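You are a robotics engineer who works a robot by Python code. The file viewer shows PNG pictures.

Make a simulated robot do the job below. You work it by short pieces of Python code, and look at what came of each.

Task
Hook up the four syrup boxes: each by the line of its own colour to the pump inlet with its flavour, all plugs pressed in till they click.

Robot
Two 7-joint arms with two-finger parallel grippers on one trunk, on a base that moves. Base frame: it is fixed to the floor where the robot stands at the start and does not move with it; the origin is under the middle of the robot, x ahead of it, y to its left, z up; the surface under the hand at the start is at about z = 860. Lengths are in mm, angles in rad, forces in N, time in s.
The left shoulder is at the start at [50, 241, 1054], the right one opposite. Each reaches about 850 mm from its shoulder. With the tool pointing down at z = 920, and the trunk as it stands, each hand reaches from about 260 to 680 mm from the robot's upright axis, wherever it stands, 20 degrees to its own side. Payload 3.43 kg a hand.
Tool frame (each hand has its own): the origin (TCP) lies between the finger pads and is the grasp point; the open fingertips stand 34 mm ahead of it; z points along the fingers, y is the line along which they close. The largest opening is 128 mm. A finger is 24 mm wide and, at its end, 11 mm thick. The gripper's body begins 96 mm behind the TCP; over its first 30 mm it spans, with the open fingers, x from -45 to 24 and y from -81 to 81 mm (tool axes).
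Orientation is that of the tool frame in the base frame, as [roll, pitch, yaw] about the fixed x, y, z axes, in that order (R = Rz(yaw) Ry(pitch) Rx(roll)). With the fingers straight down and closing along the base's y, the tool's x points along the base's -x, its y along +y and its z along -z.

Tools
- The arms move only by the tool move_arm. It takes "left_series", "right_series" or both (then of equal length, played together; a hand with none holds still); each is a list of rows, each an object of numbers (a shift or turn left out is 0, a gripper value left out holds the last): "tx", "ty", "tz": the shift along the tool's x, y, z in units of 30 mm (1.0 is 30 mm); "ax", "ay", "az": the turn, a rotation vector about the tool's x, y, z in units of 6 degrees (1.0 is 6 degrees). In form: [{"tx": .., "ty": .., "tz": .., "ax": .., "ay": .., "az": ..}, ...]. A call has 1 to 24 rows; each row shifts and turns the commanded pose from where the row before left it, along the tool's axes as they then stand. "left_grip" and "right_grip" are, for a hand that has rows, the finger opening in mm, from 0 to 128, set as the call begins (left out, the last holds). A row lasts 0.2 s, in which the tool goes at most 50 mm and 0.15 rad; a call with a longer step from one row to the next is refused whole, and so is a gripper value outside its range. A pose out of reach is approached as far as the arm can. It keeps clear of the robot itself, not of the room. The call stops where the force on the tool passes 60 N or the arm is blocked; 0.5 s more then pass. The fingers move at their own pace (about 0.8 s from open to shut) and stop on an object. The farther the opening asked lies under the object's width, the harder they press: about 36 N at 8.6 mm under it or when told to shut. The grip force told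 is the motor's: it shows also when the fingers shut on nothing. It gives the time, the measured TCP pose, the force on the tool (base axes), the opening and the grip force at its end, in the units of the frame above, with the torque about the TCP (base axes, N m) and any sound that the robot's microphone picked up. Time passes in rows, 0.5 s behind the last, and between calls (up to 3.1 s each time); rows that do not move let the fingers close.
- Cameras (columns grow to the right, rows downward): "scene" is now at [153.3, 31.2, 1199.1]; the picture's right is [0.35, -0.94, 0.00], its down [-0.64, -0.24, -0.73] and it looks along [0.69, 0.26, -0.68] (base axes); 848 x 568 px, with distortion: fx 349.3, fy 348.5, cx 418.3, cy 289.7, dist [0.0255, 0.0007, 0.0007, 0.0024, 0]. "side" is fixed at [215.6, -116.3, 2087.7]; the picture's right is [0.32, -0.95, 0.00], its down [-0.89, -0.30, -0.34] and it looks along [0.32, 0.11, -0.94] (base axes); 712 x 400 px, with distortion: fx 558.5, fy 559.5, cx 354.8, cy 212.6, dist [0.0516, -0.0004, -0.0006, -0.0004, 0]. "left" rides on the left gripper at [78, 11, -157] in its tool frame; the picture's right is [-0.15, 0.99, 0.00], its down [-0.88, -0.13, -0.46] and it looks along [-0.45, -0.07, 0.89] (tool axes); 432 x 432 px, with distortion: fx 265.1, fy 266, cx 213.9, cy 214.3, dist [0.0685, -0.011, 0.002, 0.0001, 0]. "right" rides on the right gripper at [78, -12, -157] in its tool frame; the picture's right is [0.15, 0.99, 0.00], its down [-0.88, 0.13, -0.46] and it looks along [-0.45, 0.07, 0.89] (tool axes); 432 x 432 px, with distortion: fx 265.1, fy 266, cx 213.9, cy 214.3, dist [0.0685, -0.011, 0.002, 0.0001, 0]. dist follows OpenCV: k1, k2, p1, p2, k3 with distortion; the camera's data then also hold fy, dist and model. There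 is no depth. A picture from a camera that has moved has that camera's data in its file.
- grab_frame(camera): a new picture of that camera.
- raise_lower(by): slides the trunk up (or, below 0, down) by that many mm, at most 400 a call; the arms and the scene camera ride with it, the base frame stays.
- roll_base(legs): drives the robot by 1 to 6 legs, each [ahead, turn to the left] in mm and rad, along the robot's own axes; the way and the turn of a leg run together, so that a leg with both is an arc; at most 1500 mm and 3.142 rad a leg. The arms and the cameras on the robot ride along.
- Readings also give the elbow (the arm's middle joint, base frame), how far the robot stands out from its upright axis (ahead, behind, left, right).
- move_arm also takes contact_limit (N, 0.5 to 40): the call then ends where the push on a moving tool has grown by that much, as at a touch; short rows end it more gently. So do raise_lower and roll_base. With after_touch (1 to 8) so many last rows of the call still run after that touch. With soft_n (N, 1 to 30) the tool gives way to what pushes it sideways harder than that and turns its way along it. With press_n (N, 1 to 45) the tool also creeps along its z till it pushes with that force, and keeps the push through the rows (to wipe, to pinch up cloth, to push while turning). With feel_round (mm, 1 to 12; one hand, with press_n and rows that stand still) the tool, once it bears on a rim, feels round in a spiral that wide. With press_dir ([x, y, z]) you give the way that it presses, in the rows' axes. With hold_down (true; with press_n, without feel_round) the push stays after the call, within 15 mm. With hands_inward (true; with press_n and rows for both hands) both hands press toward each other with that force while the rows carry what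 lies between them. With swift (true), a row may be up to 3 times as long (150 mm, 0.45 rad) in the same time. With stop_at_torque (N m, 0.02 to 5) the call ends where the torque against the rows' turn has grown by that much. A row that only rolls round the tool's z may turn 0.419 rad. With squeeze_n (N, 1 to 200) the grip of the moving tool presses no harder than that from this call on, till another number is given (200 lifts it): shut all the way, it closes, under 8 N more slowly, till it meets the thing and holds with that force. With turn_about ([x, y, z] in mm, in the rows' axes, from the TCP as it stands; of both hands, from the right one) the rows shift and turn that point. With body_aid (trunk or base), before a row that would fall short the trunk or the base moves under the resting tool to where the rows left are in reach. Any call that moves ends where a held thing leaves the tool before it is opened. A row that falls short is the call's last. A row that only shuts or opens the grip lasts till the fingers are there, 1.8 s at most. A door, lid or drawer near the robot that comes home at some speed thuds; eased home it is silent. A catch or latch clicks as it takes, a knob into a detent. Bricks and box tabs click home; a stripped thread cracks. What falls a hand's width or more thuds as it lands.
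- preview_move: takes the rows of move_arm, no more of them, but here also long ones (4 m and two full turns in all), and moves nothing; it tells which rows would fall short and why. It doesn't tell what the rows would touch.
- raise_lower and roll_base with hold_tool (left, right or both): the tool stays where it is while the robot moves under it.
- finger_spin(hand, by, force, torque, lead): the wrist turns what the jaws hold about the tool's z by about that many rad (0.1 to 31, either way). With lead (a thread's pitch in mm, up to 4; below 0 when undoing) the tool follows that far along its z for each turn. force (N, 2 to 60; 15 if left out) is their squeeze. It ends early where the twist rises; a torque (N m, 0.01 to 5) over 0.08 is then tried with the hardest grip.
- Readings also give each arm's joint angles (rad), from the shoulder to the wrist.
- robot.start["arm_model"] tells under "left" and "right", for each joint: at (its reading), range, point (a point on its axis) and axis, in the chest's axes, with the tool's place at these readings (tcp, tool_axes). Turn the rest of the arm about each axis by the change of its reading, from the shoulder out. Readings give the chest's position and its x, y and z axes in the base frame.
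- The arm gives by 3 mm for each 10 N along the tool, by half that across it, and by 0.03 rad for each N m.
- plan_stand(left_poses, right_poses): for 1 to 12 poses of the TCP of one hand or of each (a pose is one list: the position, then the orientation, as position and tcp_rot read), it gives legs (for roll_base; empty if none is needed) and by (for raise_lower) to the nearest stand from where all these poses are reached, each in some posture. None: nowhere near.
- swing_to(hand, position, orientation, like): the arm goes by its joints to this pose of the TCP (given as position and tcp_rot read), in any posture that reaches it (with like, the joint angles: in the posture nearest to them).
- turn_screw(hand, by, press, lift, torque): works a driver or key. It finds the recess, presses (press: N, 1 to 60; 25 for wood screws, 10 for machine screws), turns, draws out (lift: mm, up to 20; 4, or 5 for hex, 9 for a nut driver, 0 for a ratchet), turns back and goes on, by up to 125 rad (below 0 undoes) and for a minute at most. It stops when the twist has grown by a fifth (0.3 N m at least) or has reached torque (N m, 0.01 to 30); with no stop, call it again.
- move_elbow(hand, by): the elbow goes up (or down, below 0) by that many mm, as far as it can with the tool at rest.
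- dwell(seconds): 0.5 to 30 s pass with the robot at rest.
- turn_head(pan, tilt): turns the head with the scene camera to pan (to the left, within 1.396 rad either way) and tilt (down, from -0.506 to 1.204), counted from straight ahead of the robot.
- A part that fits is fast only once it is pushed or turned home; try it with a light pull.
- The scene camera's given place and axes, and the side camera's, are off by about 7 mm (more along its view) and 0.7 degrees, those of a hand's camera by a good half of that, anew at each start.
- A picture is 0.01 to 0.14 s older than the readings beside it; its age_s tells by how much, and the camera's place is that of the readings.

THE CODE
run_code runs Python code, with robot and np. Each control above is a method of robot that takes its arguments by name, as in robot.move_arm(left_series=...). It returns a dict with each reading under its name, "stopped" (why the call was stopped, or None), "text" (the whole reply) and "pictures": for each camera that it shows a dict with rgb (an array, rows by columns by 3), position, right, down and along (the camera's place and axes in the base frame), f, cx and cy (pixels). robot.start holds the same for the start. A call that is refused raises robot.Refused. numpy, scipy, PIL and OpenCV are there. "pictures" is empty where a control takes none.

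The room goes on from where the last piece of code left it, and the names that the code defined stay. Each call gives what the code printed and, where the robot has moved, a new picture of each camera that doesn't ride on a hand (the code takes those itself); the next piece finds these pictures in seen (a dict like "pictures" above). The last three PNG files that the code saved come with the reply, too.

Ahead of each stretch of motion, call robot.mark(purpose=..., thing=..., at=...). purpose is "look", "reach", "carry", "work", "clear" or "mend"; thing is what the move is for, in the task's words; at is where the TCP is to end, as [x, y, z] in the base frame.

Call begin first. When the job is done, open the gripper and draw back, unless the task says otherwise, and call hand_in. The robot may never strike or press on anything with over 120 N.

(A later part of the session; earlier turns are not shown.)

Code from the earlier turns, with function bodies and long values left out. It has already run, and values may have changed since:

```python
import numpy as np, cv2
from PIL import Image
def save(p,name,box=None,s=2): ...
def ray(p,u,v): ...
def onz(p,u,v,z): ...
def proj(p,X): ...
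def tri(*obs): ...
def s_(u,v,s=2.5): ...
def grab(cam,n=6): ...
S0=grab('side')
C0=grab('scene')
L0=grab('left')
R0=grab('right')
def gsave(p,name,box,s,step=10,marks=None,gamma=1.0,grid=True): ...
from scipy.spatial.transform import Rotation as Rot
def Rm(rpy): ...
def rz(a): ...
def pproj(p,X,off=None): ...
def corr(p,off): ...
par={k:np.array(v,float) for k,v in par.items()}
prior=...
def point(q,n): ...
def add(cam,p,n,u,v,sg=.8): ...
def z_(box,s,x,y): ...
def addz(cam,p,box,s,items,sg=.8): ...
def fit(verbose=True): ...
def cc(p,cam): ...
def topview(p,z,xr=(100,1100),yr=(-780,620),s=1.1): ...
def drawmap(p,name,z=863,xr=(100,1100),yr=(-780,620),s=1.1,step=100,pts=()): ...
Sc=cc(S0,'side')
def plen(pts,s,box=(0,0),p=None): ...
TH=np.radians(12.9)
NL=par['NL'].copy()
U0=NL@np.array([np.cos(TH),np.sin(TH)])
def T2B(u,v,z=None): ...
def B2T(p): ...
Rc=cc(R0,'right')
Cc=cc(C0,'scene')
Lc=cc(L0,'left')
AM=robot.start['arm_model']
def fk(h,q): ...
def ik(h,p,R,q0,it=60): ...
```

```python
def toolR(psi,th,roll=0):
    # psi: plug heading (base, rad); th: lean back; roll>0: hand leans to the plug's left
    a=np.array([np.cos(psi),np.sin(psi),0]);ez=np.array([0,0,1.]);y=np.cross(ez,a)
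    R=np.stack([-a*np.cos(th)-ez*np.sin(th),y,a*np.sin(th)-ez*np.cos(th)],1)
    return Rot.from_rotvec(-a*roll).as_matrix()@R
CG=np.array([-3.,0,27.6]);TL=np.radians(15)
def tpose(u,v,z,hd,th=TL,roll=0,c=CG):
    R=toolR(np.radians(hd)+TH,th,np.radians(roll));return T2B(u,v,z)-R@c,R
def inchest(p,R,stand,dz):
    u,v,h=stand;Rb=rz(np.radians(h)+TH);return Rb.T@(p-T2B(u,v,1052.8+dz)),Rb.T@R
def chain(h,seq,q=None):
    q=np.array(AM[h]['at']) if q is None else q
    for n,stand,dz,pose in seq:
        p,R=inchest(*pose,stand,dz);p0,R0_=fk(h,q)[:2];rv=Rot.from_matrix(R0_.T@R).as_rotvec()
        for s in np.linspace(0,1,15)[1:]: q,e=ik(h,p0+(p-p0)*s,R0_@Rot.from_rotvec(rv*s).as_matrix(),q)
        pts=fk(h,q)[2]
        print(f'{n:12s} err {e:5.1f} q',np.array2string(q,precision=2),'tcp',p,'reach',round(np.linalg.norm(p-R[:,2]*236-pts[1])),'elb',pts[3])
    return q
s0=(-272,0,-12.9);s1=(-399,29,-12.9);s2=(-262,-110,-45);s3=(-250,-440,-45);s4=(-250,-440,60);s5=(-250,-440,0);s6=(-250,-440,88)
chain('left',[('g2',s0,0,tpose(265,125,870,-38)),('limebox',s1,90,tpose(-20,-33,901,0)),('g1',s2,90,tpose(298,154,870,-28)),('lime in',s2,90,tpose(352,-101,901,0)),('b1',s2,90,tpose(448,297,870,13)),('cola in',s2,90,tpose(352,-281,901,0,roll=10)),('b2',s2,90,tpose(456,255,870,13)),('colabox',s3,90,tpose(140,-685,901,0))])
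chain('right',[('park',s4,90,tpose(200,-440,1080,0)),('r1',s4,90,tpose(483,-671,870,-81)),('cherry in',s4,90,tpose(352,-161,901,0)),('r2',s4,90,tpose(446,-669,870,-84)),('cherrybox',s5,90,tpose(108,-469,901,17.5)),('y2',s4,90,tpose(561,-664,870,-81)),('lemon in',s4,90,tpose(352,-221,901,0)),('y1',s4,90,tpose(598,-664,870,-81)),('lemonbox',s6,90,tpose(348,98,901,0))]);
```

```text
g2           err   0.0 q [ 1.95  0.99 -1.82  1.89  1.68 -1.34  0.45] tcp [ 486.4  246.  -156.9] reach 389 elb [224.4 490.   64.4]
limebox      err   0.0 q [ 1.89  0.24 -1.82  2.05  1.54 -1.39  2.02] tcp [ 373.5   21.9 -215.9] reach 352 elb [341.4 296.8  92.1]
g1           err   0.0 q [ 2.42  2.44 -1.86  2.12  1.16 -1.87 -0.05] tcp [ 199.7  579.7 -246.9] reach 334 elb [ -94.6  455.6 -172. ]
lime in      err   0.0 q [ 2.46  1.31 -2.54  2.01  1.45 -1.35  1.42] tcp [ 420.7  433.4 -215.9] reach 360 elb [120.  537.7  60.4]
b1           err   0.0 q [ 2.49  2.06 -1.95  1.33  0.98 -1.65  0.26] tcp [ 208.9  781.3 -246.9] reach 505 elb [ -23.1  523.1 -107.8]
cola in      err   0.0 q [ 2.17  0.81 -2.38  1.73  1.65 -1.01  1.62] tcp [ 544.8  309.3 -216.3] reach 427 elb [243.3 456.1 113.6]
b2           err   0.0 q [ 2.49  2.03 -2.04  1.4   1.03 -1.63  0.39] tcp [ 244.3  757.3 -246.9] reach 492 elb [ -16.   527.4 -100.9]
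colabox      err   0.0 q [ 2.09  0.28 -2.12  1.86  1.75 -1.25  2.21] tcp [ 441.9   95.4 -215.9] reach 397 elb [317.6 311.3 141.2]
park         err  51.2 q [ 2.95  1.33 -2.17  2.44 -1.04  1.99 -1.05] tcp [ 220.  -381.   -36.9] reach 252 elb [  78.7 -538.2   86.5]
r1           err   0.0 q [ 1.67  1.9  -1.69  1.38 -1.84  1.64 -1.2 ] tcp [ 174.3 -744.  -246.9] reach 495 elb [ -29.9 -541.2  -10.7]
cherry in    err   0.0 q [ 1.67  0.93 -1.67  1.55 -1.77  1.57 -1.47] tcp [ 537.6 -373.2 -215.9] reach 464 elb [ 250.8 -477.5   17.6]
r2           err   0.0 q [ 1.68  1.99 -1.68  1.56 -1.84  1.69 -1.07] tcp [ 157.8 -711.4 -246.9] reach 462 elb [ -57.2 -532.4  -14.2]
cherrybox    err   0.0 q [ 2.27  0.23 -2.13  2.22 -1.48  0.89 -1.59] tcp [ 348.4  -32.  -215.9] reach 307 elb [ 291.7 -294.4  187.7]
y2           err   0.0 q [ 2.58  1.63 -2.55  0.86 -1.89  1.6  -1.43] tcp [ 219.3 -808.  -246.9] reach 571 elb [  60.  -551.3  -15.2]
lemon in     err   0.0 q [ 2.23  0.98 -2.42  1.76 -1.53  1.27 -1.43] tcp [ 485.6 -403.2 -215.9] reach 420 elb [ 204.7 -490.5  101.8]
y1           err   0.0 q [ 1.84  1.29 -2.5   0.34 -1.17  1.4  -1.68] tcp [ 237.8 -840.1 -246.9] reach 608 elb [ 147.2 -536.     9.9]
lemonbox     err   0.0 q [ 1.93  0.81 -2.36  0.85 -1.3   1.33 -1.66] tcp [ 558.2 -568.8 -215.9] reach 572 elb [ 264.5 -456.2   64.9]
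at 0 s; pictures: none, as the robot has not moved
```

```python
from scipy.interpolate import CubicSpline, PchipInterpolator
STATE=dict(robot.start)
def upd(r):
    STATE.update({k:v for k,v in r.items() if k!='pictures'});return r
def pose(h): return np.array(STATE[h+'_position'],float),Rm(STATE[h+'_tcp_rot'])
def gpts(w):
    P_=[]
    for z in list(np.arange(34,-96,-8.)):
        t,x=(12,12) if z>-6 else (20,14) if z>-50 else (26,15)
        for sx in(-x,0,x):
            for sy in(-1,1):
                P_+=[(sx,sy*w/2,z),(sx,sy*(w/2+t),z)]
    for z in(-96,-126,-160):
        for x in(-45,-10,24):
            for y in np.linspace(-81,81,13): P_.append((x,y,z))
    for x in(55,100):
        for y in(-35,35):
            for z in(-140,-185): P_.append((x,y,z))
    for a in np.arange(0,6.28,.5):
        for z in(-170,-236,-280): P_.append((55*np.cos(a),55*np.sin(a),z))
    return np.array(P_,float)
def obst():
    o=[];W,D,H=par['box'][:3]
    for b in('lime','lemon','cherry','cola'): o.append((b,par[b],(0,-W/2,0),(D,W/2,H)))
    sp,hs,W,D,H=par['pd'];o.append(('pump',par['pump'],(0,-W/2,0),(D,W/2,H)));o.append(('heads',par['pump'],(22,-W/2+10,0),(D+70,W/2-10,H+58)))
    return o
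def clear(p,R,w,extra=None):
    X=gpts(w)
    if extra is not None: X=np.vstack([X,extra])
    X=p+X@R.T;out={'table':X[:,2].min()-par['z0'][0]}
    for n,o,lo,hi in obst():
        Y=(X-[o[0],o[1],par['z0'][0]])@rz(np.radians(o[2]));d=np.maximum(np.array(lo)-Y,Y-np.array(hi))
        out[n]=float((np.linalg.norm(np.maximum(d,0),axis=1)+np.minimum(d.max(1),0)).min())
    return out
def path(h,wps,speed=170,wspeed=.55,n=None,start=None):
    ps=[start or pose(h)]+list(wps);R0_=ps[0][1]
    Pp=np.array([p for p,R in ps]);Rs=Rot.from_matrix(np.array([R for p,R in ps]))
    seg=np.maximum(np.linalg.norm(np.diff(Pp,axis=0),axis=1)/speed,(Rs[:-1].inv()*Rs[1:]).magnitude()/wspeed)+1e-6
    t=np.r_[0,np.cumsum(seg)];T=t[-1]
    if n is None: n=max(2,int(np.ceil(T/.2*1.2))+1)
    x=np.linspace(0,1,n+1);v=np.minimum(1,np.minimum(np.arange(n)+.7,n-np.arange(n)-.3)/2.5);s=np.r_[0,np.cumsum(v)]/v.sum()*T;s[-1]=T
    f=PchipInterpolator(t,Pp)
    from scipy.spatial.transform import Slerp
    sl=Slerp(t,Rs)
    return [(f(a),sl(min(a,T)).as_matrix()) for a in s]
def rows(tr):
    out=[]
    for (p0,A),(p1,B) in zip(tr[:-1],tr[1:]):
        t=A.T@(p1-p0)/30;a=np.degrees(Rot.from_matrix(A.T@B).as_rotvec())/6
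        out.append(dict(zip(('tx','ty','tz','ax','ay','az'),[round(float(x),5) for x in np.r_[t,a]])))
    return out
def chk(tr,w):
    m={}
    for (p0,A),(p1,B) in zip(tr[:-1],tr[1:]):
        for p,R in((p1,B),((p0+p1)/2,B)):
            for k,v in clear(p,R,w).items(): m[k]=min(m.get(k,1e9),v)
    print('rows',len(tr)-1,'clear',{k:round(v) for k,v in m.items() if v<60});return m
def show(r,h):
    p,R=pose(h);print('stopped',r.get('stopped'),'| t',STATE['time'],h,p,'T',B2T(p),'rot',STATE[h+'_tcp_rot'],'F',STATE[h+'_ft_force'],'w',STATE[h+'_gripper_width'],STATE[h+'_gripper_force'],'elb',STATE[h+'_elbow'])
    for l in r['text'].split('\n'):
        if any(k in l.lower() for k in('sound','click','thud','short','heard','mean')): print('  >',l)
def go(h,wps,grip=None,speed=170,wspeed=.55,n=None,dry=False,tail=0,**kw):
    tr=path(h,wps,speed,wspeed,n);chk(tr,grip if grip else STATE[h+'_gripper_width']);rw=rows(tr)+[{'tx':0}]*tail
    if dry:
        print(robot.preview_move(**{h+'_series':rw[:24]})['text']);return
    for i in range(0,len(rw),24):
        a={h+'_series':rw[i:i+24]}
        if grip is not None and i==0: a[h+'_grip']=grip
        r=upd(robot.move_arm(**a,**kw))
        if r['stopped']: break
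    show(r,h);print('  err',pose(h)[0]-wps[-1][0],np.degrees(Rot.from_matrix(pose(h)[1]@wps[-1][1].T).as_rotvec()));return r
def mark(purpose,thing,p): robot.mark(purpose=purpose,thing=thing,at=[round(float(x),1) for x in p])
def up(ps,d): return ps[0]+np.array([0,0,d]),ps[1]
G=tpose(265.5,125,870,-38.5)
trl=path('left',[up(G,60)]);chk(trl,60);print(clear(*G,32))
pr,Rr=pose('right');trr=path('right',[(np.array([310.,-260,1120]),toolR(0,TL))],n=len(trl)-1);chk(trr,128)
print(robot.preview_move(left_series=rows(trl),right_series=rows(trr))['text'])
mark('reach','green line plug',trl[-1][0])
r=upd(robot.move_arm(left_series=rows(trl),right_series=rows(trr),left_grip=33,right_grip=33));print(r['text']);print(trl[-1][0],trr[-1][0],Rot.from_matrix(trl[-1][1]).as_euler('xyz').tolist())
L1=grab('left');gsave(L1,'a.png',(90,60,340,310),5,grid=False)
```

```text
rows 9 clear {'lime': 28}
{'table': np.float64(1.2273882860470167), 'lime': 13.995474464963635, 'lemon': 39.59584077728916, 'cherry': 383.03727298564905, 'cola': 656.9613210079848, 'pump': 189.19372700544355, 'heads': 209.52193061544605}
rows 9 clear {}
every row is in reach
time: 2.2
left_position: [488.3, 246.4, 955.2]
left_tcp_rot: [-3.14, 0.262, 2.689]
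left_ft_force: [0.4, 0.6, -0.5]
left_wrist_torque: [-0.03, 0.04, 0.04]
left_gripper_width: 32.8
left_gripper_force: 0.0
left_joint angles: [2.112, 0.951, -1.852, 1.819, 1.812, -1.415, 0.389]
left_elbow: [220.0, 482.1, 1153.0]
right_position: [311.0, -260.0, 1121.7]
right_tcp_rot: [-3.141, 0.26, 3.14]
right_ft_force: [-0.5, -0.1, 0.3]
right_wrist_torque: [-0.01, 0.01, -0.01]
right_gripper_width: 32.7
right_gripper_force: 0.1
right_joint angles: [2.498, 1.044, -1.515, 2.028, -0.953, 1.962, -2.018]
right_elbow: [153.2, -499.5, 1195.0]
left joints allow a turn about the tool's z of: [3.316, -2.618]
right joints allow a turn about the tool's z of: [5.061, -0.873]
trunk travel left (down, up): [-225.0, 176.0]
robot x, y, heading: [1.8, -1.5, -0.003]
stands out: [518.0, 280.0, 551.0, 561.0]
chest position: [2.1, 0.1, 1055.2]
chest axes: [[1.0, 0.0, -0.0001], [0.0, 1.0, 0.0], [0.0001, 0.0, 1.0]]
head pan, tilt: [0.36, 0.747]
[487.3 246.3 955.9] [ 310. -260. 1120.] [3.141592653589793, 0.26179938779914935, 2.694788365079245]
at 2 s; pictures: scene, side, a.png
```

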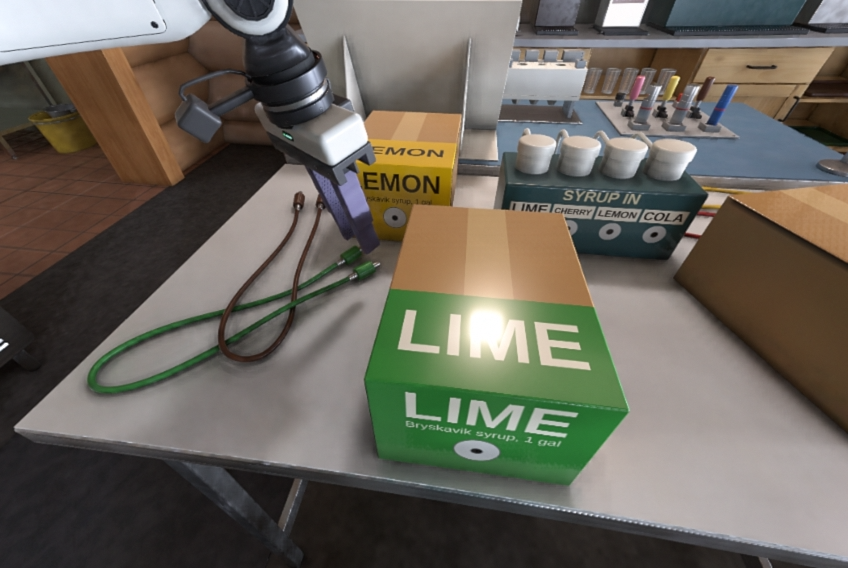

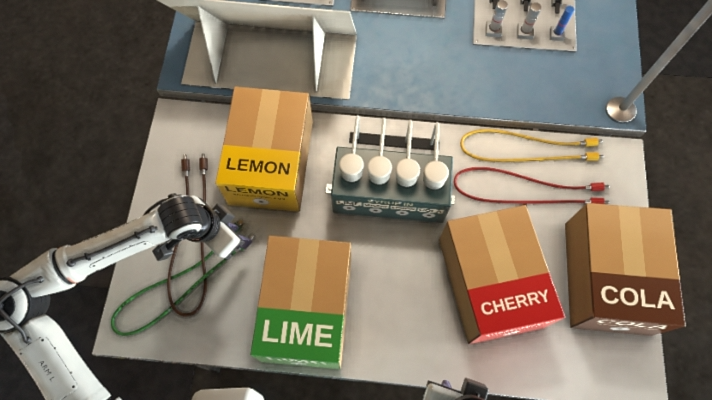

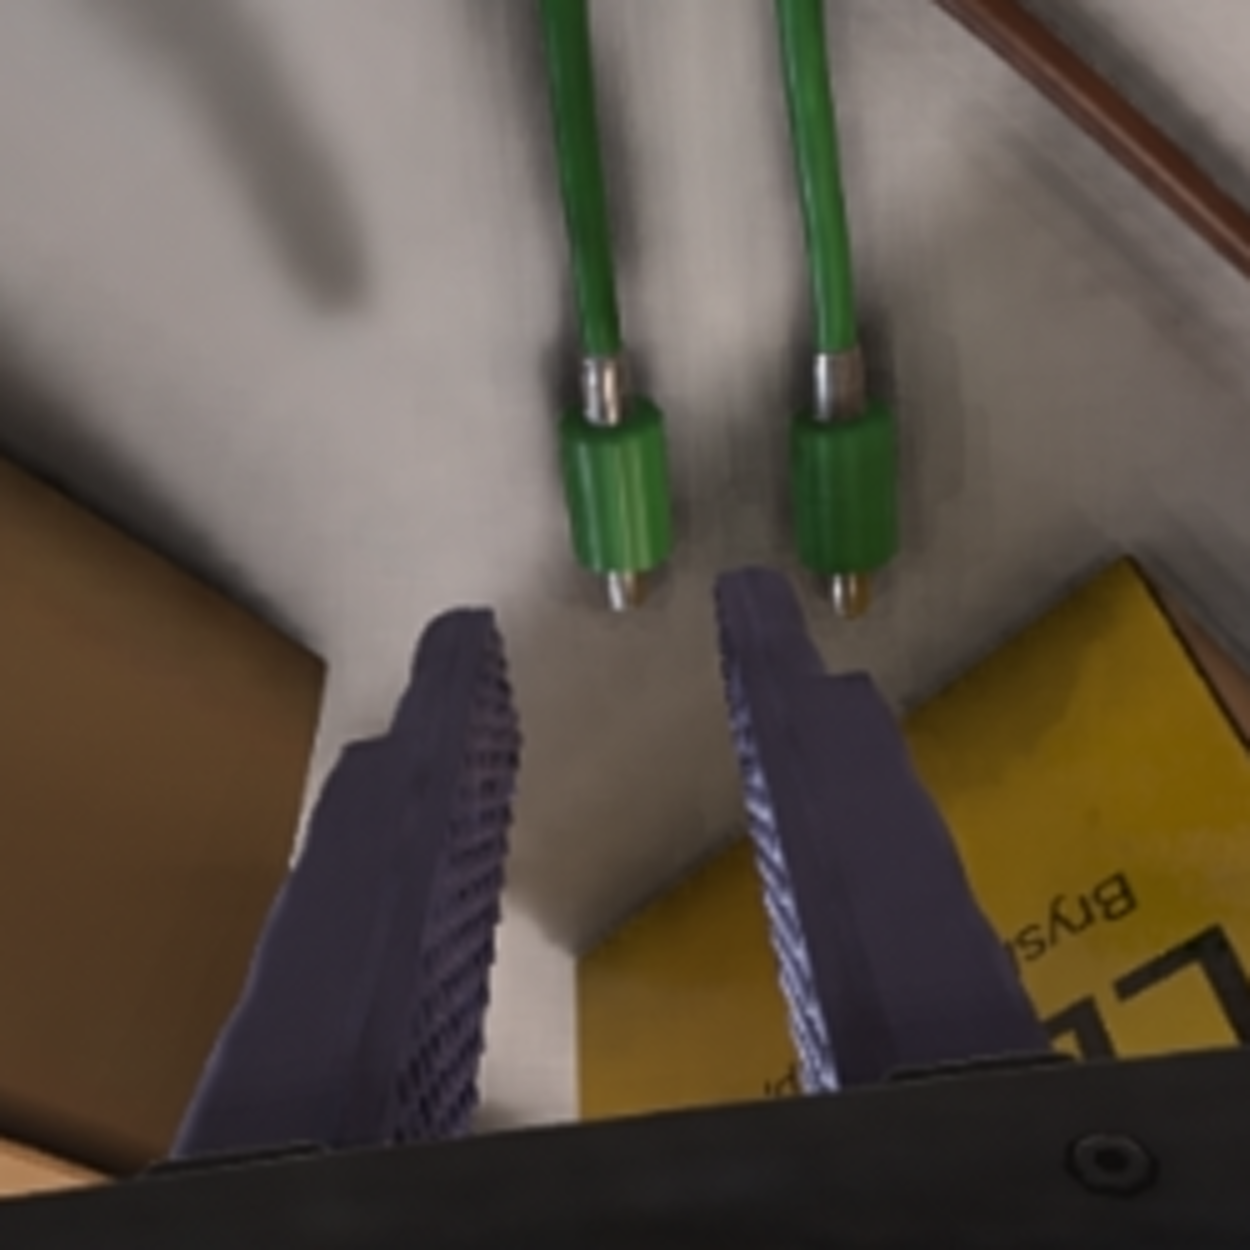

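```python
pl,Rl=pose('left');w=STATE['left_gripper_width']
addz('left',L1,(90,60),5,[(('lime',1,1,0),328,662),(('lemon',0,1,0),1129,554),(('lemon',0,-1,0),576,955),(('free','g1'),851,607),(('free','g2'),626,601)])
addz('left',L1,(90,60),5,[(('fing',pl,Rl,1,-1,w),495,610),(('fing',pl,Rl,1,1,w),716,574)])
fit()
from scipy.ndimage import map_coordinates
from scipy.optimize import minimize
PLUG=dict(r=10.5,L=30.,pr=4.,pl=11.)
def circ(c,a,r,n=36):
    e1=np.cross(a,[0,0,1.]);e1/=np.linalg.norm(e1);e2=np.cross(a,e1);t=np.linspace(0,2*np.pi,n,endpoint=False)
    return c+r*(np.outer(np.cos(t),e1)+np.outer(np.sin(t),e2))
def hull(p,c,a,r,l0,l1):
    uv=pproj(p,np.vstack([circ(c+a*l0,a,r),circ(c+a*l1,a,r)]));return cv2.convexHull(uv.astype(np.float32))[:,0].astype(float)
def axv(psi,el=0): return np.array([np.cos(psi)*np.cos(el),np.sin(psi)*np.cos(el),np.sin(el)])
def score_img(p,col):
    im=p['rgb'].astype(float);R_,G_,B_=im[...,0],im[...,1],im[...,2];s=im.sum(2)+30
    return {'green':(G_-(R_+B_)/2)/s,'red':(R_-(G_+B_)/2)/s,'yellow':((R_+G_)/2-B_)/s,'brown':(R_-(G_+B_)/2)/s}[col]
def edge_samples(H,n=80):
    H2=np.vstack([H,H[:1]]);d=np.r_[0,np.cumsum(np.linalg.norm(np.diff(H2,axis=0),axis=1))];t=np.linspace(0,d[-1],n,endpoint=False)
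    Q=np.stack([np.interp(t,d,H2[:,0]),np.interp(t,d,H2[:,1])],1);T=np.roll(Q,-1,0)-np.roll(Q,1,0);N=np.stack([T[:,1],-T[:,0]],1);N/=np.linalg.norm(N,axis=1)[:,None]
    if ((Q-Q.mean(0))*N).sum()<0:N=-N
    return Q,N
def samp(I,Q): return map_coordinates(I,[Q[:,1],Q[:,0]],order=1,mode='nearest')
def overlay(p,name,box,s,polys=(),pts=(),gamma=.75):
    im=p['rgb'][box[1]:box[3],box[0]:box[2]];im=(255*(im/255.)**gamma).astype(np.uint8)
    im=cv2.resize(im,None,fx=s,fy=s,interpolation=cv2.INTER_CUBIC).copy()
    f=lambda Q:np.round(((np.array(Q)-box[:2]+.5)*s-.5)*16).astype(np.int32)
    for Q in polys: cv2.polylines(im,[f(Q)],True,(255,0,255),1,cv2.LINE_AA,4)
    for Q in pts: cv2.drawMarker(im,tuple(int(x) for x in f(Q)//16),(0,255,255),cv2.MARKER_CROSS,9,1)
    Image.fromarray(im).save(name)
def plugpolys(p,c,a):
    r,L=PLUG['r'],PLUG['L'];return [hull(p,c,a,r,-L/2,L/2),hull(p,c,a,PLUG['pr'],L/2,L/2+PLUG['pl']),hull(p,c,a,4.7,-L/2-12,-L/2)]
def fitplug(p,col,c0,psi0,free=False,zc=None):
    I=score_img(p,col)
    def mk(x):
        r=x[3] if free else PLUG['r'];L=x[4] if free else PLUG['L']
        return np.array([x[0],x[1],zc if zc is not None else par['z0'][0]+r]),axv(x[2]/20),r,L
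    def cost(x,d):
        c,a,r,L=mk(x);Q,N=edge_samples(hull(p,c,a,r,-L/2,L/2));return -(samp(I,Q-d*N)-samp(I,Q+d*N)).mean()
    x=np.r_[c0[:2],psi0*20,[PLUG['r'],PLUG['L']] if free else []]
    for d in(4,2,1.2): x=minimize(cost,x,args=(d,),method='Nelder-Mead',options=dict(initial_simplex=np.vstack([x,x+np.eye(len(x))*d*.6]),xatol=.01,fatol=1e-6)).x
    c,a,r,L=mk(x);print(col,'c',c,'T',B2T(c),'hd',round(np.degrees(x[2]/20-TH),1),'r,L',round(r,2),round(L,2));return c,x[2]/20
p=cc(L1,'left')
g2=fitplug(p,'green',T2B(265.5,125),np.radians(-38)+TH,True);g1=fitplug(p,'green',T2B(298,154),np.radians(-30)+TH,True)
overlay(p,'a.png',(180,110,290,200),12,plugpolys(p,g2[0],axv(g2[1]))+plugpolys(p,g1[0],axv(g1[1])))
```

```text
z0 [858.9] +- [1.5]
box [169.4 239.  129.2  91.1  43.3] +- [0.5 0.8 0.8 0.5 1.1]
lime [289.1  31.6  13.1] +- [0.8 0.7 0.2]
lemon [596.2 236.5  12.6] +- [1.2 0.8 0.3]
cherry [ 486.2 -368.    30.3] +- [1.8 1.9 0.3]
cola [ 566.  -576.1   13.1] +- [2.5 2.6 0.3]
pump [665.  -46.3  12.7] +- [1.4 1.3 0.3]
pd [ 60.1  43.  258.6 117.  108.5] +- [0.6 1.2 1.4 1.6 1.3]
side [-0.9 -1.1  3.4  9.8 -0.1  2.4] +- [2.9 3.2 3.5 2.6 2.5 3.1]
scene [ 0.5  1.5  9.5 -0.1 -0.   0.7] +- [1.  1.2 1.6 1.5 2.5 2.3]
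left [-0.2  0.5 -3.1  0.1  9.8  0.5] +- [0.7 0.7 1.6 2.3 2.7 2.5]
right [-0.2 -1.6 -7.5 -0.5 -3.1  2.1] +- [0.9 0.9 1.7 3.3 3.4 2.7]
fing [11.4 64.4 33.8] +- [0.2 0.5 0.9]
g1 [541.7 270.1 876.1] +- [1.6 0.9 2.4]
g2 [518.6 233.5 870. ] +- [1.4 0.9 2.3]
NL [175.9 455.9] +- [1.5 2.1]
FL [789.  594.7] +- [3.  2.5]
FR [1050.6 -573.9] +- [4.  3.8]
rms 0.5877625765165638
left ('fing',) [-1.7  0.3]
green c [498.6 245.  868.1] T [268.4 127.5 868.1] hd -41.0 r,L 9.23 26.36
green c [525.2 279.  868.3] T [301.8 154.7 868.3] hd -37.2 r,L 9.45 21.92
at 2 s; pictures: a.png
```

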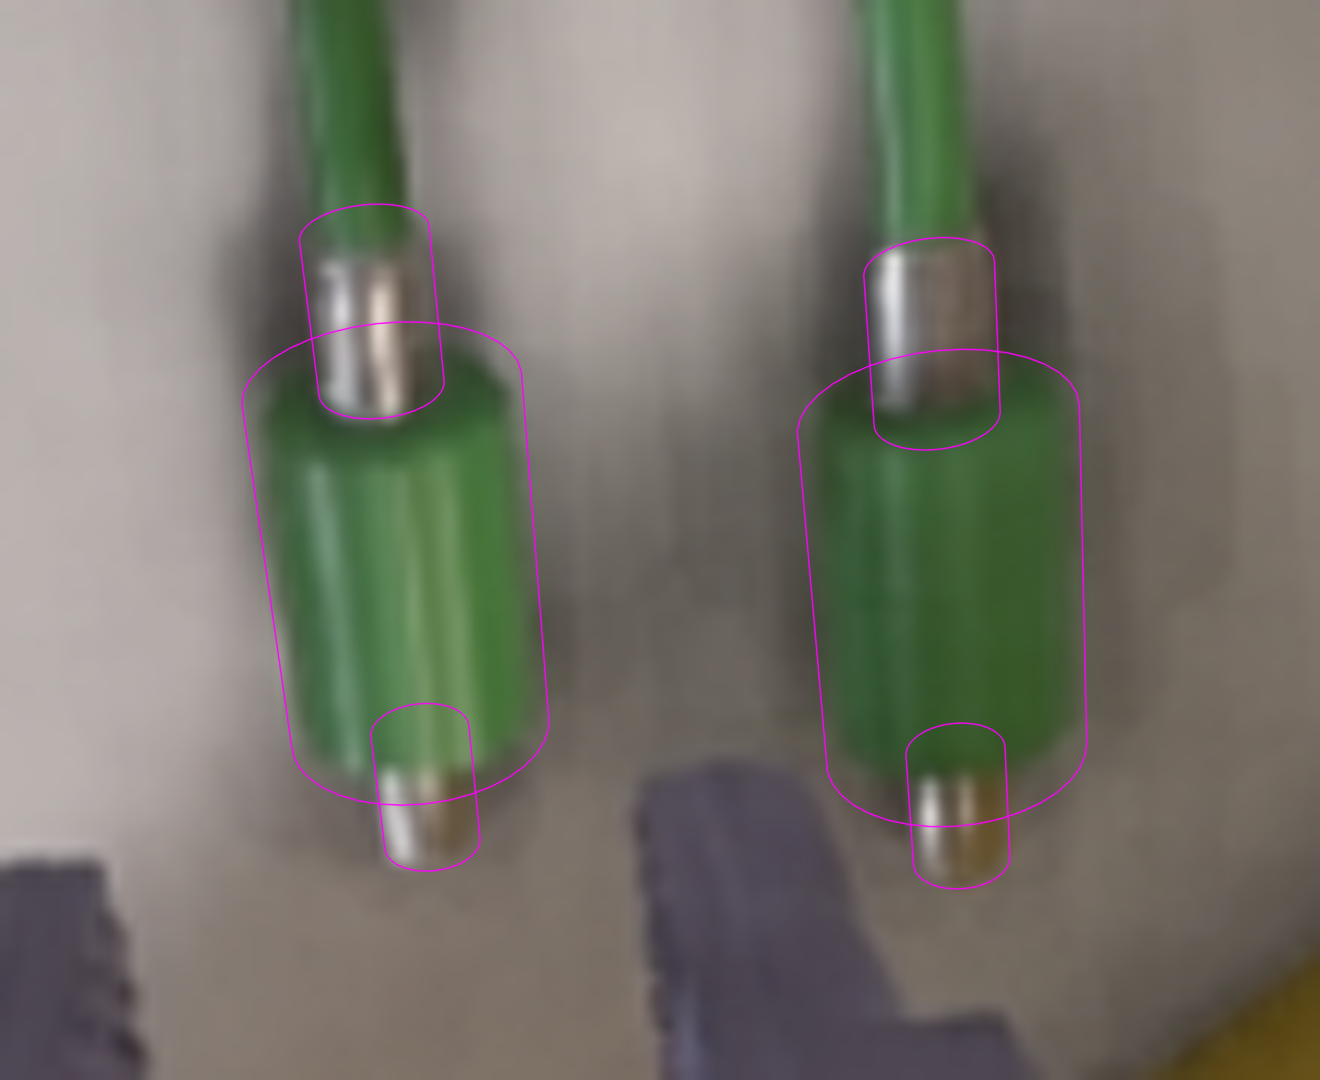

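```python
PLUG.update(r=9.5,L=27.,pr=3.8,pl=12.5)
CG=np.array([-3.,0,28.9])
def ppose(c,psi,th=TL,roll=0,cg=None):
    R=toolR(psi,th,roll);return np.array(c)-R@(CG if cg is None else cg),R
G=ppose(np.r_[g2[0][:2],868.4],g2[1]);print(clear(*G,33))
mark('reach','green line plug',G[0])
go('left',[up(G,25),up(G,4)],speed=110)
def straight(h,d,n):
    p,R=pose(h);t=R.T@np.array(d,float)/30/n;return [dict(tx=float(t[0]),ty=float(t[1]),tz=float(t[2])) for _ in range(n)]
r=upd(robot.move_arm(left_series=straight('left',[0,0,-9],9),contact_limit=3));print(r['text'])
print(clear(*pose('left'),33))
L2=grab('left');p=cc(L2,'left');overlay(p,'a.png',(160,130,280,250),9,plugpolys(p,g2[0],axv(g2[1])))
```

```text
{'table': np.float64(0.7390420284439188), 'lime': 15.026592374626986, 'lemon': 36.358230497903286, 'cherry': 389.40255341466843, 'cola': 663.9805404993729, 'pump': 193.9715040793442, 'heads': 214.5011847612237}
rows 5 clear {'table': 5, 'lime': 18, 'lemon': 38}
stopped None | t 3.6 left [489.4 250.  900.9] T [260.5 134.4 900.9] rot [-3.14, 0.262, 2.657] F [0.9, -0.1, -0.2] w 32.8 0.0 elb [220.4, 491.6, 1129.1]
  err [-0.1  0.2  1.4] [-0.1  0.   0.3]
time: 5.4
left_position: [490.5, 250.8, 895.9]
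left_tcp_rot: [3.141, 0.263, 2.657]
left_ft_force: [0.4, -0.7, 0.3]
left_wrist_torque: [0.02, -0.03, 0.03]
left_gripper_width: 32.8
left_gripper_force: 0.1
left_joint angles: [2.03, 0.984, -1.925, 1.871, 1.726, -1.288, 0.368]
left_elbow: [219.7, 489.0, 1131.9]
right_position: [311.0, -259.6, 1121.9]
right_tcp_rot: [-3.141, 0.26, 3.139]
right_ft_force: [-0.2, -1.0, -0.4]
right_wrist_torque: [0.0, 0.0, 0.02]
right_gripper_width: 32.7
right_gripper_force: 0.1
right_joint angles: [2.525, 1.038, -1.543, 2.023, -0.948, 1.955, -2.025]
right_elbow: [151.2, -496.7, 1194.9]
left joints allow a turn about the tool's z of: [3.316, -2.618]
trunk travel left (down, up): [-225.0, 176.0]
robot x, y, heading: [1.8, -1.5, -0.003]
stands out: [520.0, 280.0, 558.0, 560.0]
chest position: [-0.3, 0.8, 1053.8]
chest axes: [[1.0, 0.0, 0.0], [0.0, 1.0, 0.0], [0.0, 0.0, 1.0]]
head pan, tilt: [0.36, 0.747]
stopped in row 6 (left hand): the force on the tool changed by as much as was asked; the commanded pose now lies on the row's line, as far along as the tool got
{'table': np.float64(1.0806134035237847), 'lime': 15.60357066552354, 'lemon': 35.805940240587255, 'cherry': 389.51649653469883, 'cola': 664.4878591646053, 'pump': 193.23997344225705, 'heads': 213.6760959291478}
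at 5 s; pictures: scene, side, a.png
```

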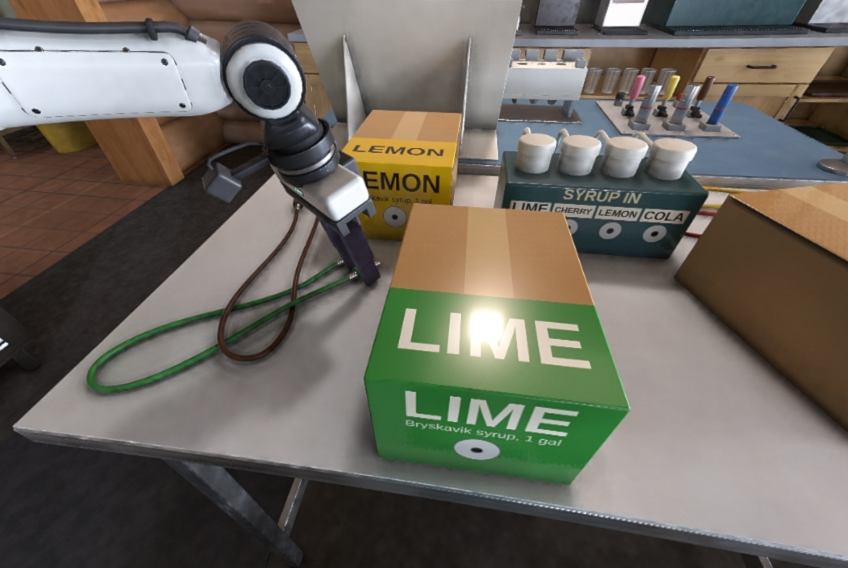

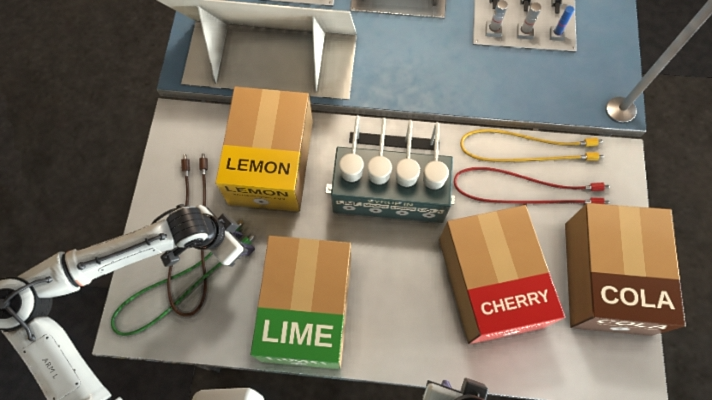

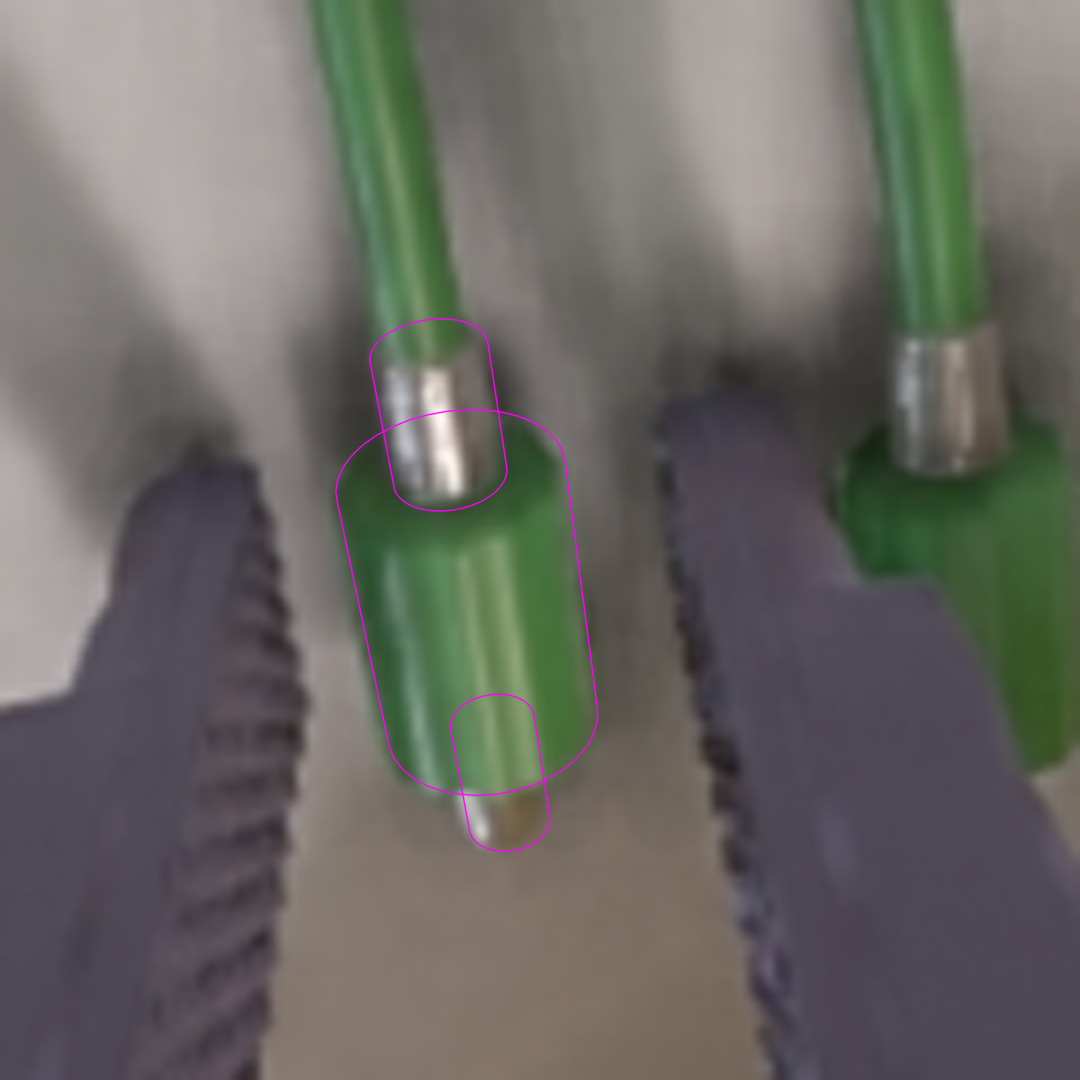

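```python
prior['z0']=(np.array([859.7]),np.array([.5]))
r=upd(robot.move_arm(left_series=straight('left',[0,0,.4],1),left_grip=0));show(r,'left')
L3=grab('left');p=cc(L3,'left');overlay(p,'a.png',(160,130,280,250),9,plugpolys(p,g2[0],axv(g2[1])))
C1=grab('scene');gsave(C1,'b.png',(300,220,420,310),10,grid=False,gamma=.7)
```

```text
stopped None | t 6.1 left [490.4 250.8 895.9] T [261.7 135.  895.9] rot [3.141, 0.263, 2.657] F [0.1, 0.6, -0.5] w 17.5 35.0 elb [219.7, 489.0, 1131.9]
at 6 s; pictures: scene, side, a.png, b.png
```

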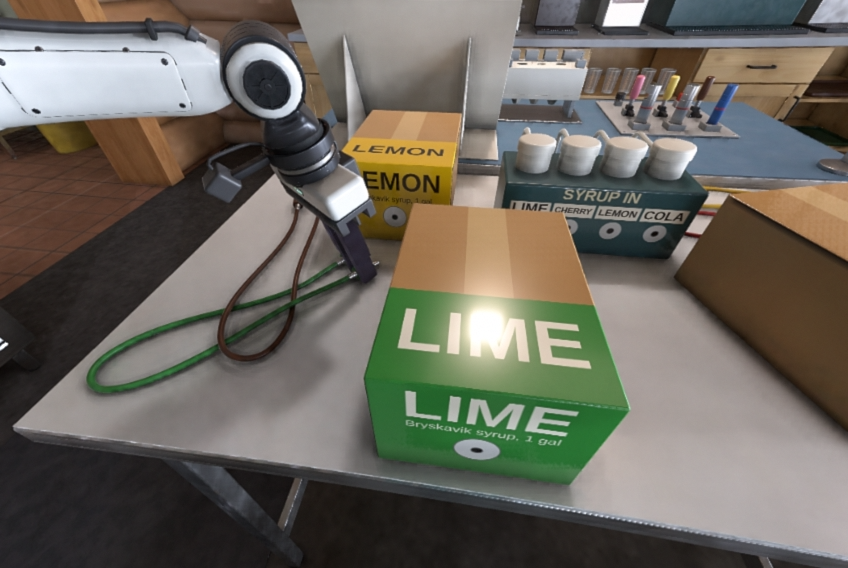

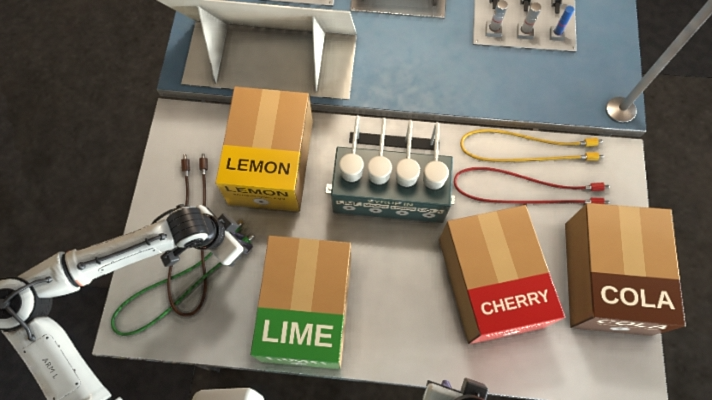

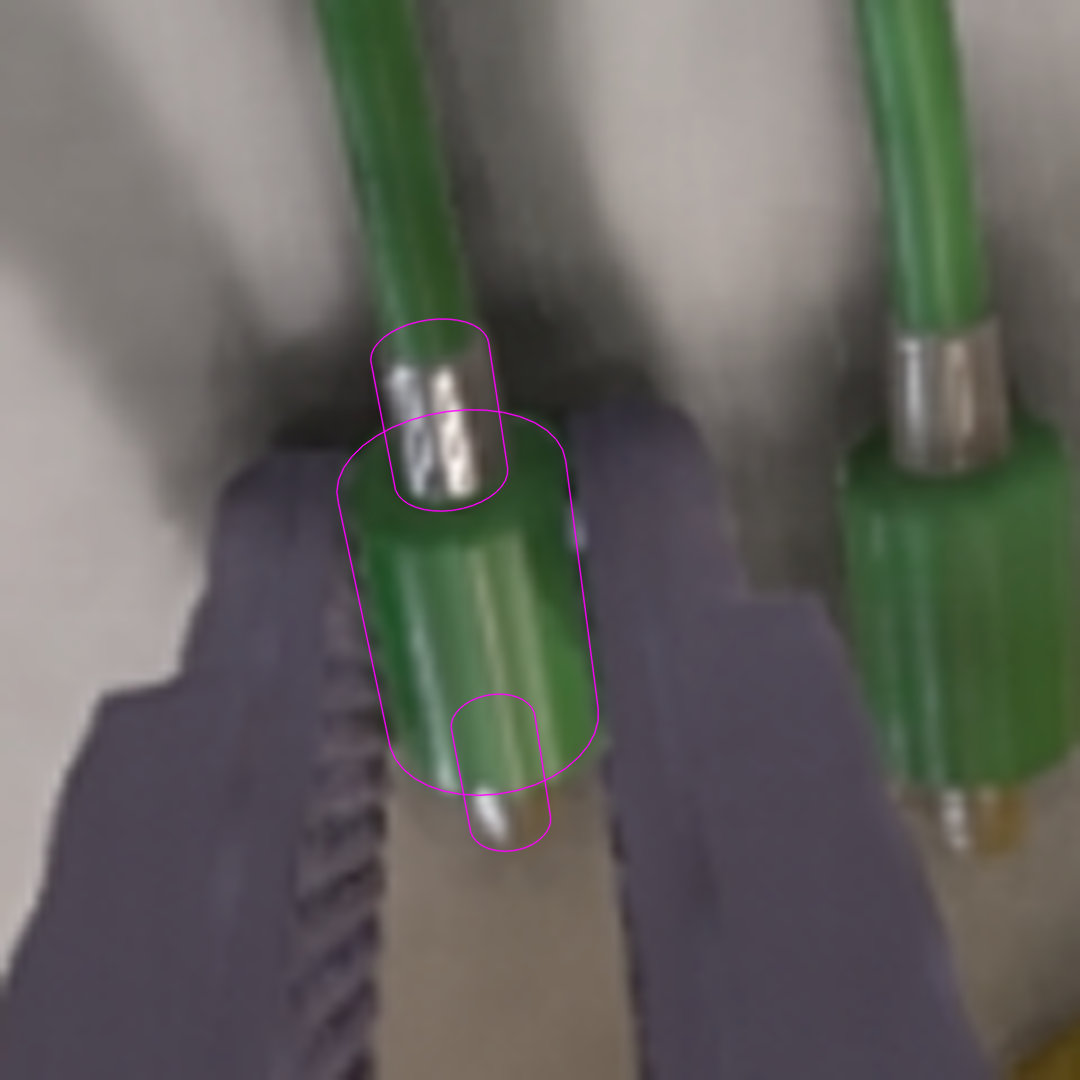

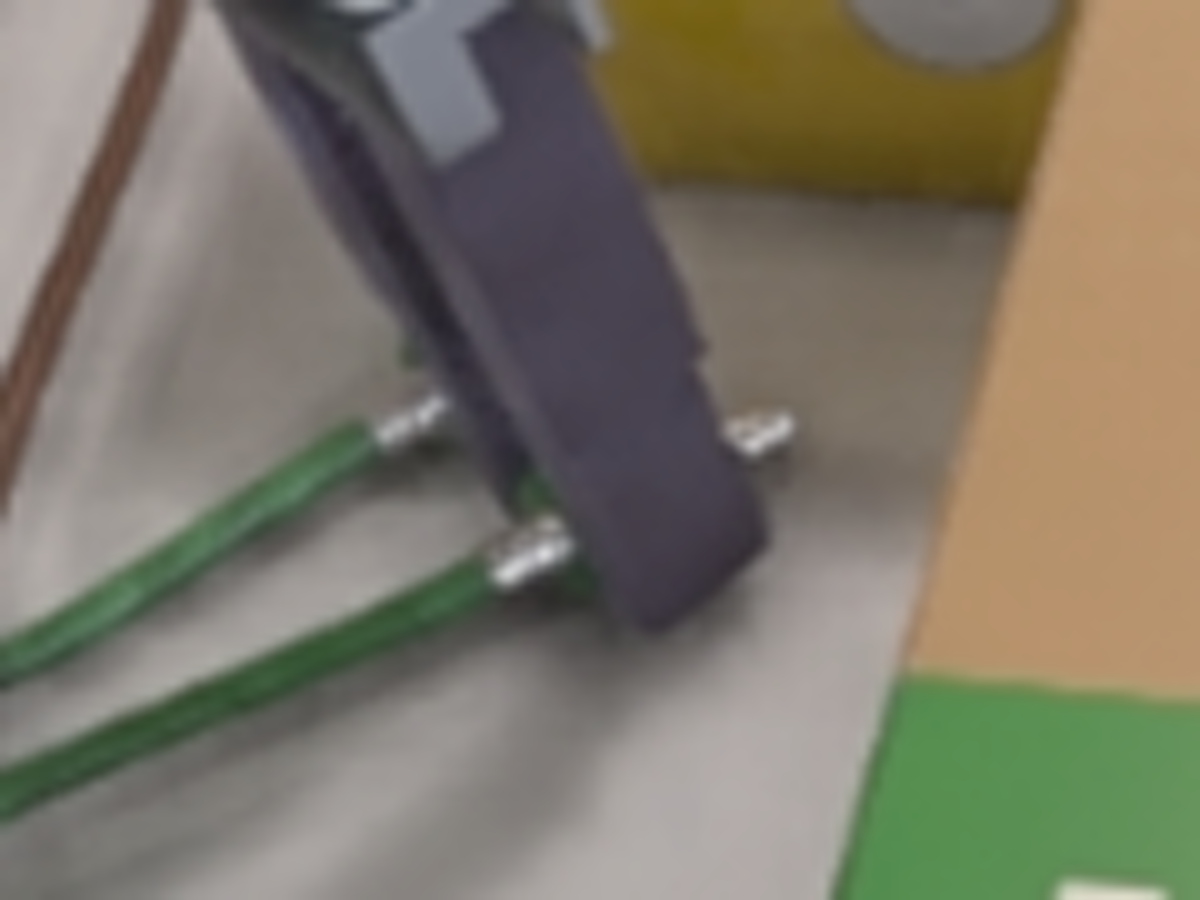

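```python
fit(False)
PLUG.update(r=9.3)
p=cc(L3,'left');g2=fitplug(p,'green',g2[0],g2[1])
pl,Rl=pose('left');HC=Rl.T@(g2[0]-pl);HA=Rl.T@axv(g2[1]);print(HC,np.array2string(HA,precision=3))
p=cc(C1,'scene');overlay(p,'b.png',(320,235,400,295),14,plugpolys(p,g2[0],axv(g2[1])))
mark('carry','green line plug to the lime box',pl+[-130,0,90])
r=upd(robot.raise_lower(by=90));show(r,'left')
r=upd(robot.roll_base(legs=[[-130,0]]));print(r['text'])
L4=grab('left');save(L4,'a.png',s=2.5)
```

```text
rms 0.58559004291057
green c [498.5 245.5 868.9] T [268.4 128.  868.9] hd -41.0 r,L 9.3 27.0
[-2.3 -0.9 28.6] [-0.966 -0.006  0.26 ]
stopped None | t 7.8 left [489.7 250.1 986.3] T [260.8 134.5 986.3] rot [-3.14, 0.263, 2.657] F [0.4, -1.1, -1.0] w 17.5 36.2 elb [223.8, 486.6, 1217.3]
time: 9.5
left_position: [358.5, 250.5, 987.0]
left_tcp_rot: [3.141, 0.262, 2.655]
left_ft_force: [-0.4, -0.3, -0.8]
left_wrist_torque: [0.01, -0.04, -0.03]
left_gripper_width: 17.5
left_gripper_force: 35.8
left_joint angles: [2.009, 0.988, -1.897, 1.876, 1.71, -1.297, 0.375]
left_elbow: [87.7, 489.1, 1217.9]
right_position: [178.8, -259.0, 1211.0]
right_tcp_rot: [-3.141, 0.26, 3.139]
right_ft_force: [-0.4, -0.3, -0.1]
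right_wrist_torque: [0.0, -0.01, -0.01]
right_gripper_width: 32.7
right_gripper_force: 0.0
right_joint angles: [2.496, 1.04, -1.511, 2.028, -0.953, 1.962, -2.014]
right_elbow: [23.2, -498.4, 1284.1]
trunk travel left (down, up): [-316.0, 85.0]
robot x, y, heading: [-134.0, -2.8, -0.001]
stands out: [519.0, 280.0, 558.0, 561.0]
chest position: [-130.8, -0.1, 1144.8]
chest axes: [[1.0, 0.0, -0.0003], [0.0, 1.0, 0.0], [0.0003, 0.0, 1.0]]
head pan, tilt: [0.36, 0.747]
at 10 s; pictures: scene, side, b.png, a.png
```

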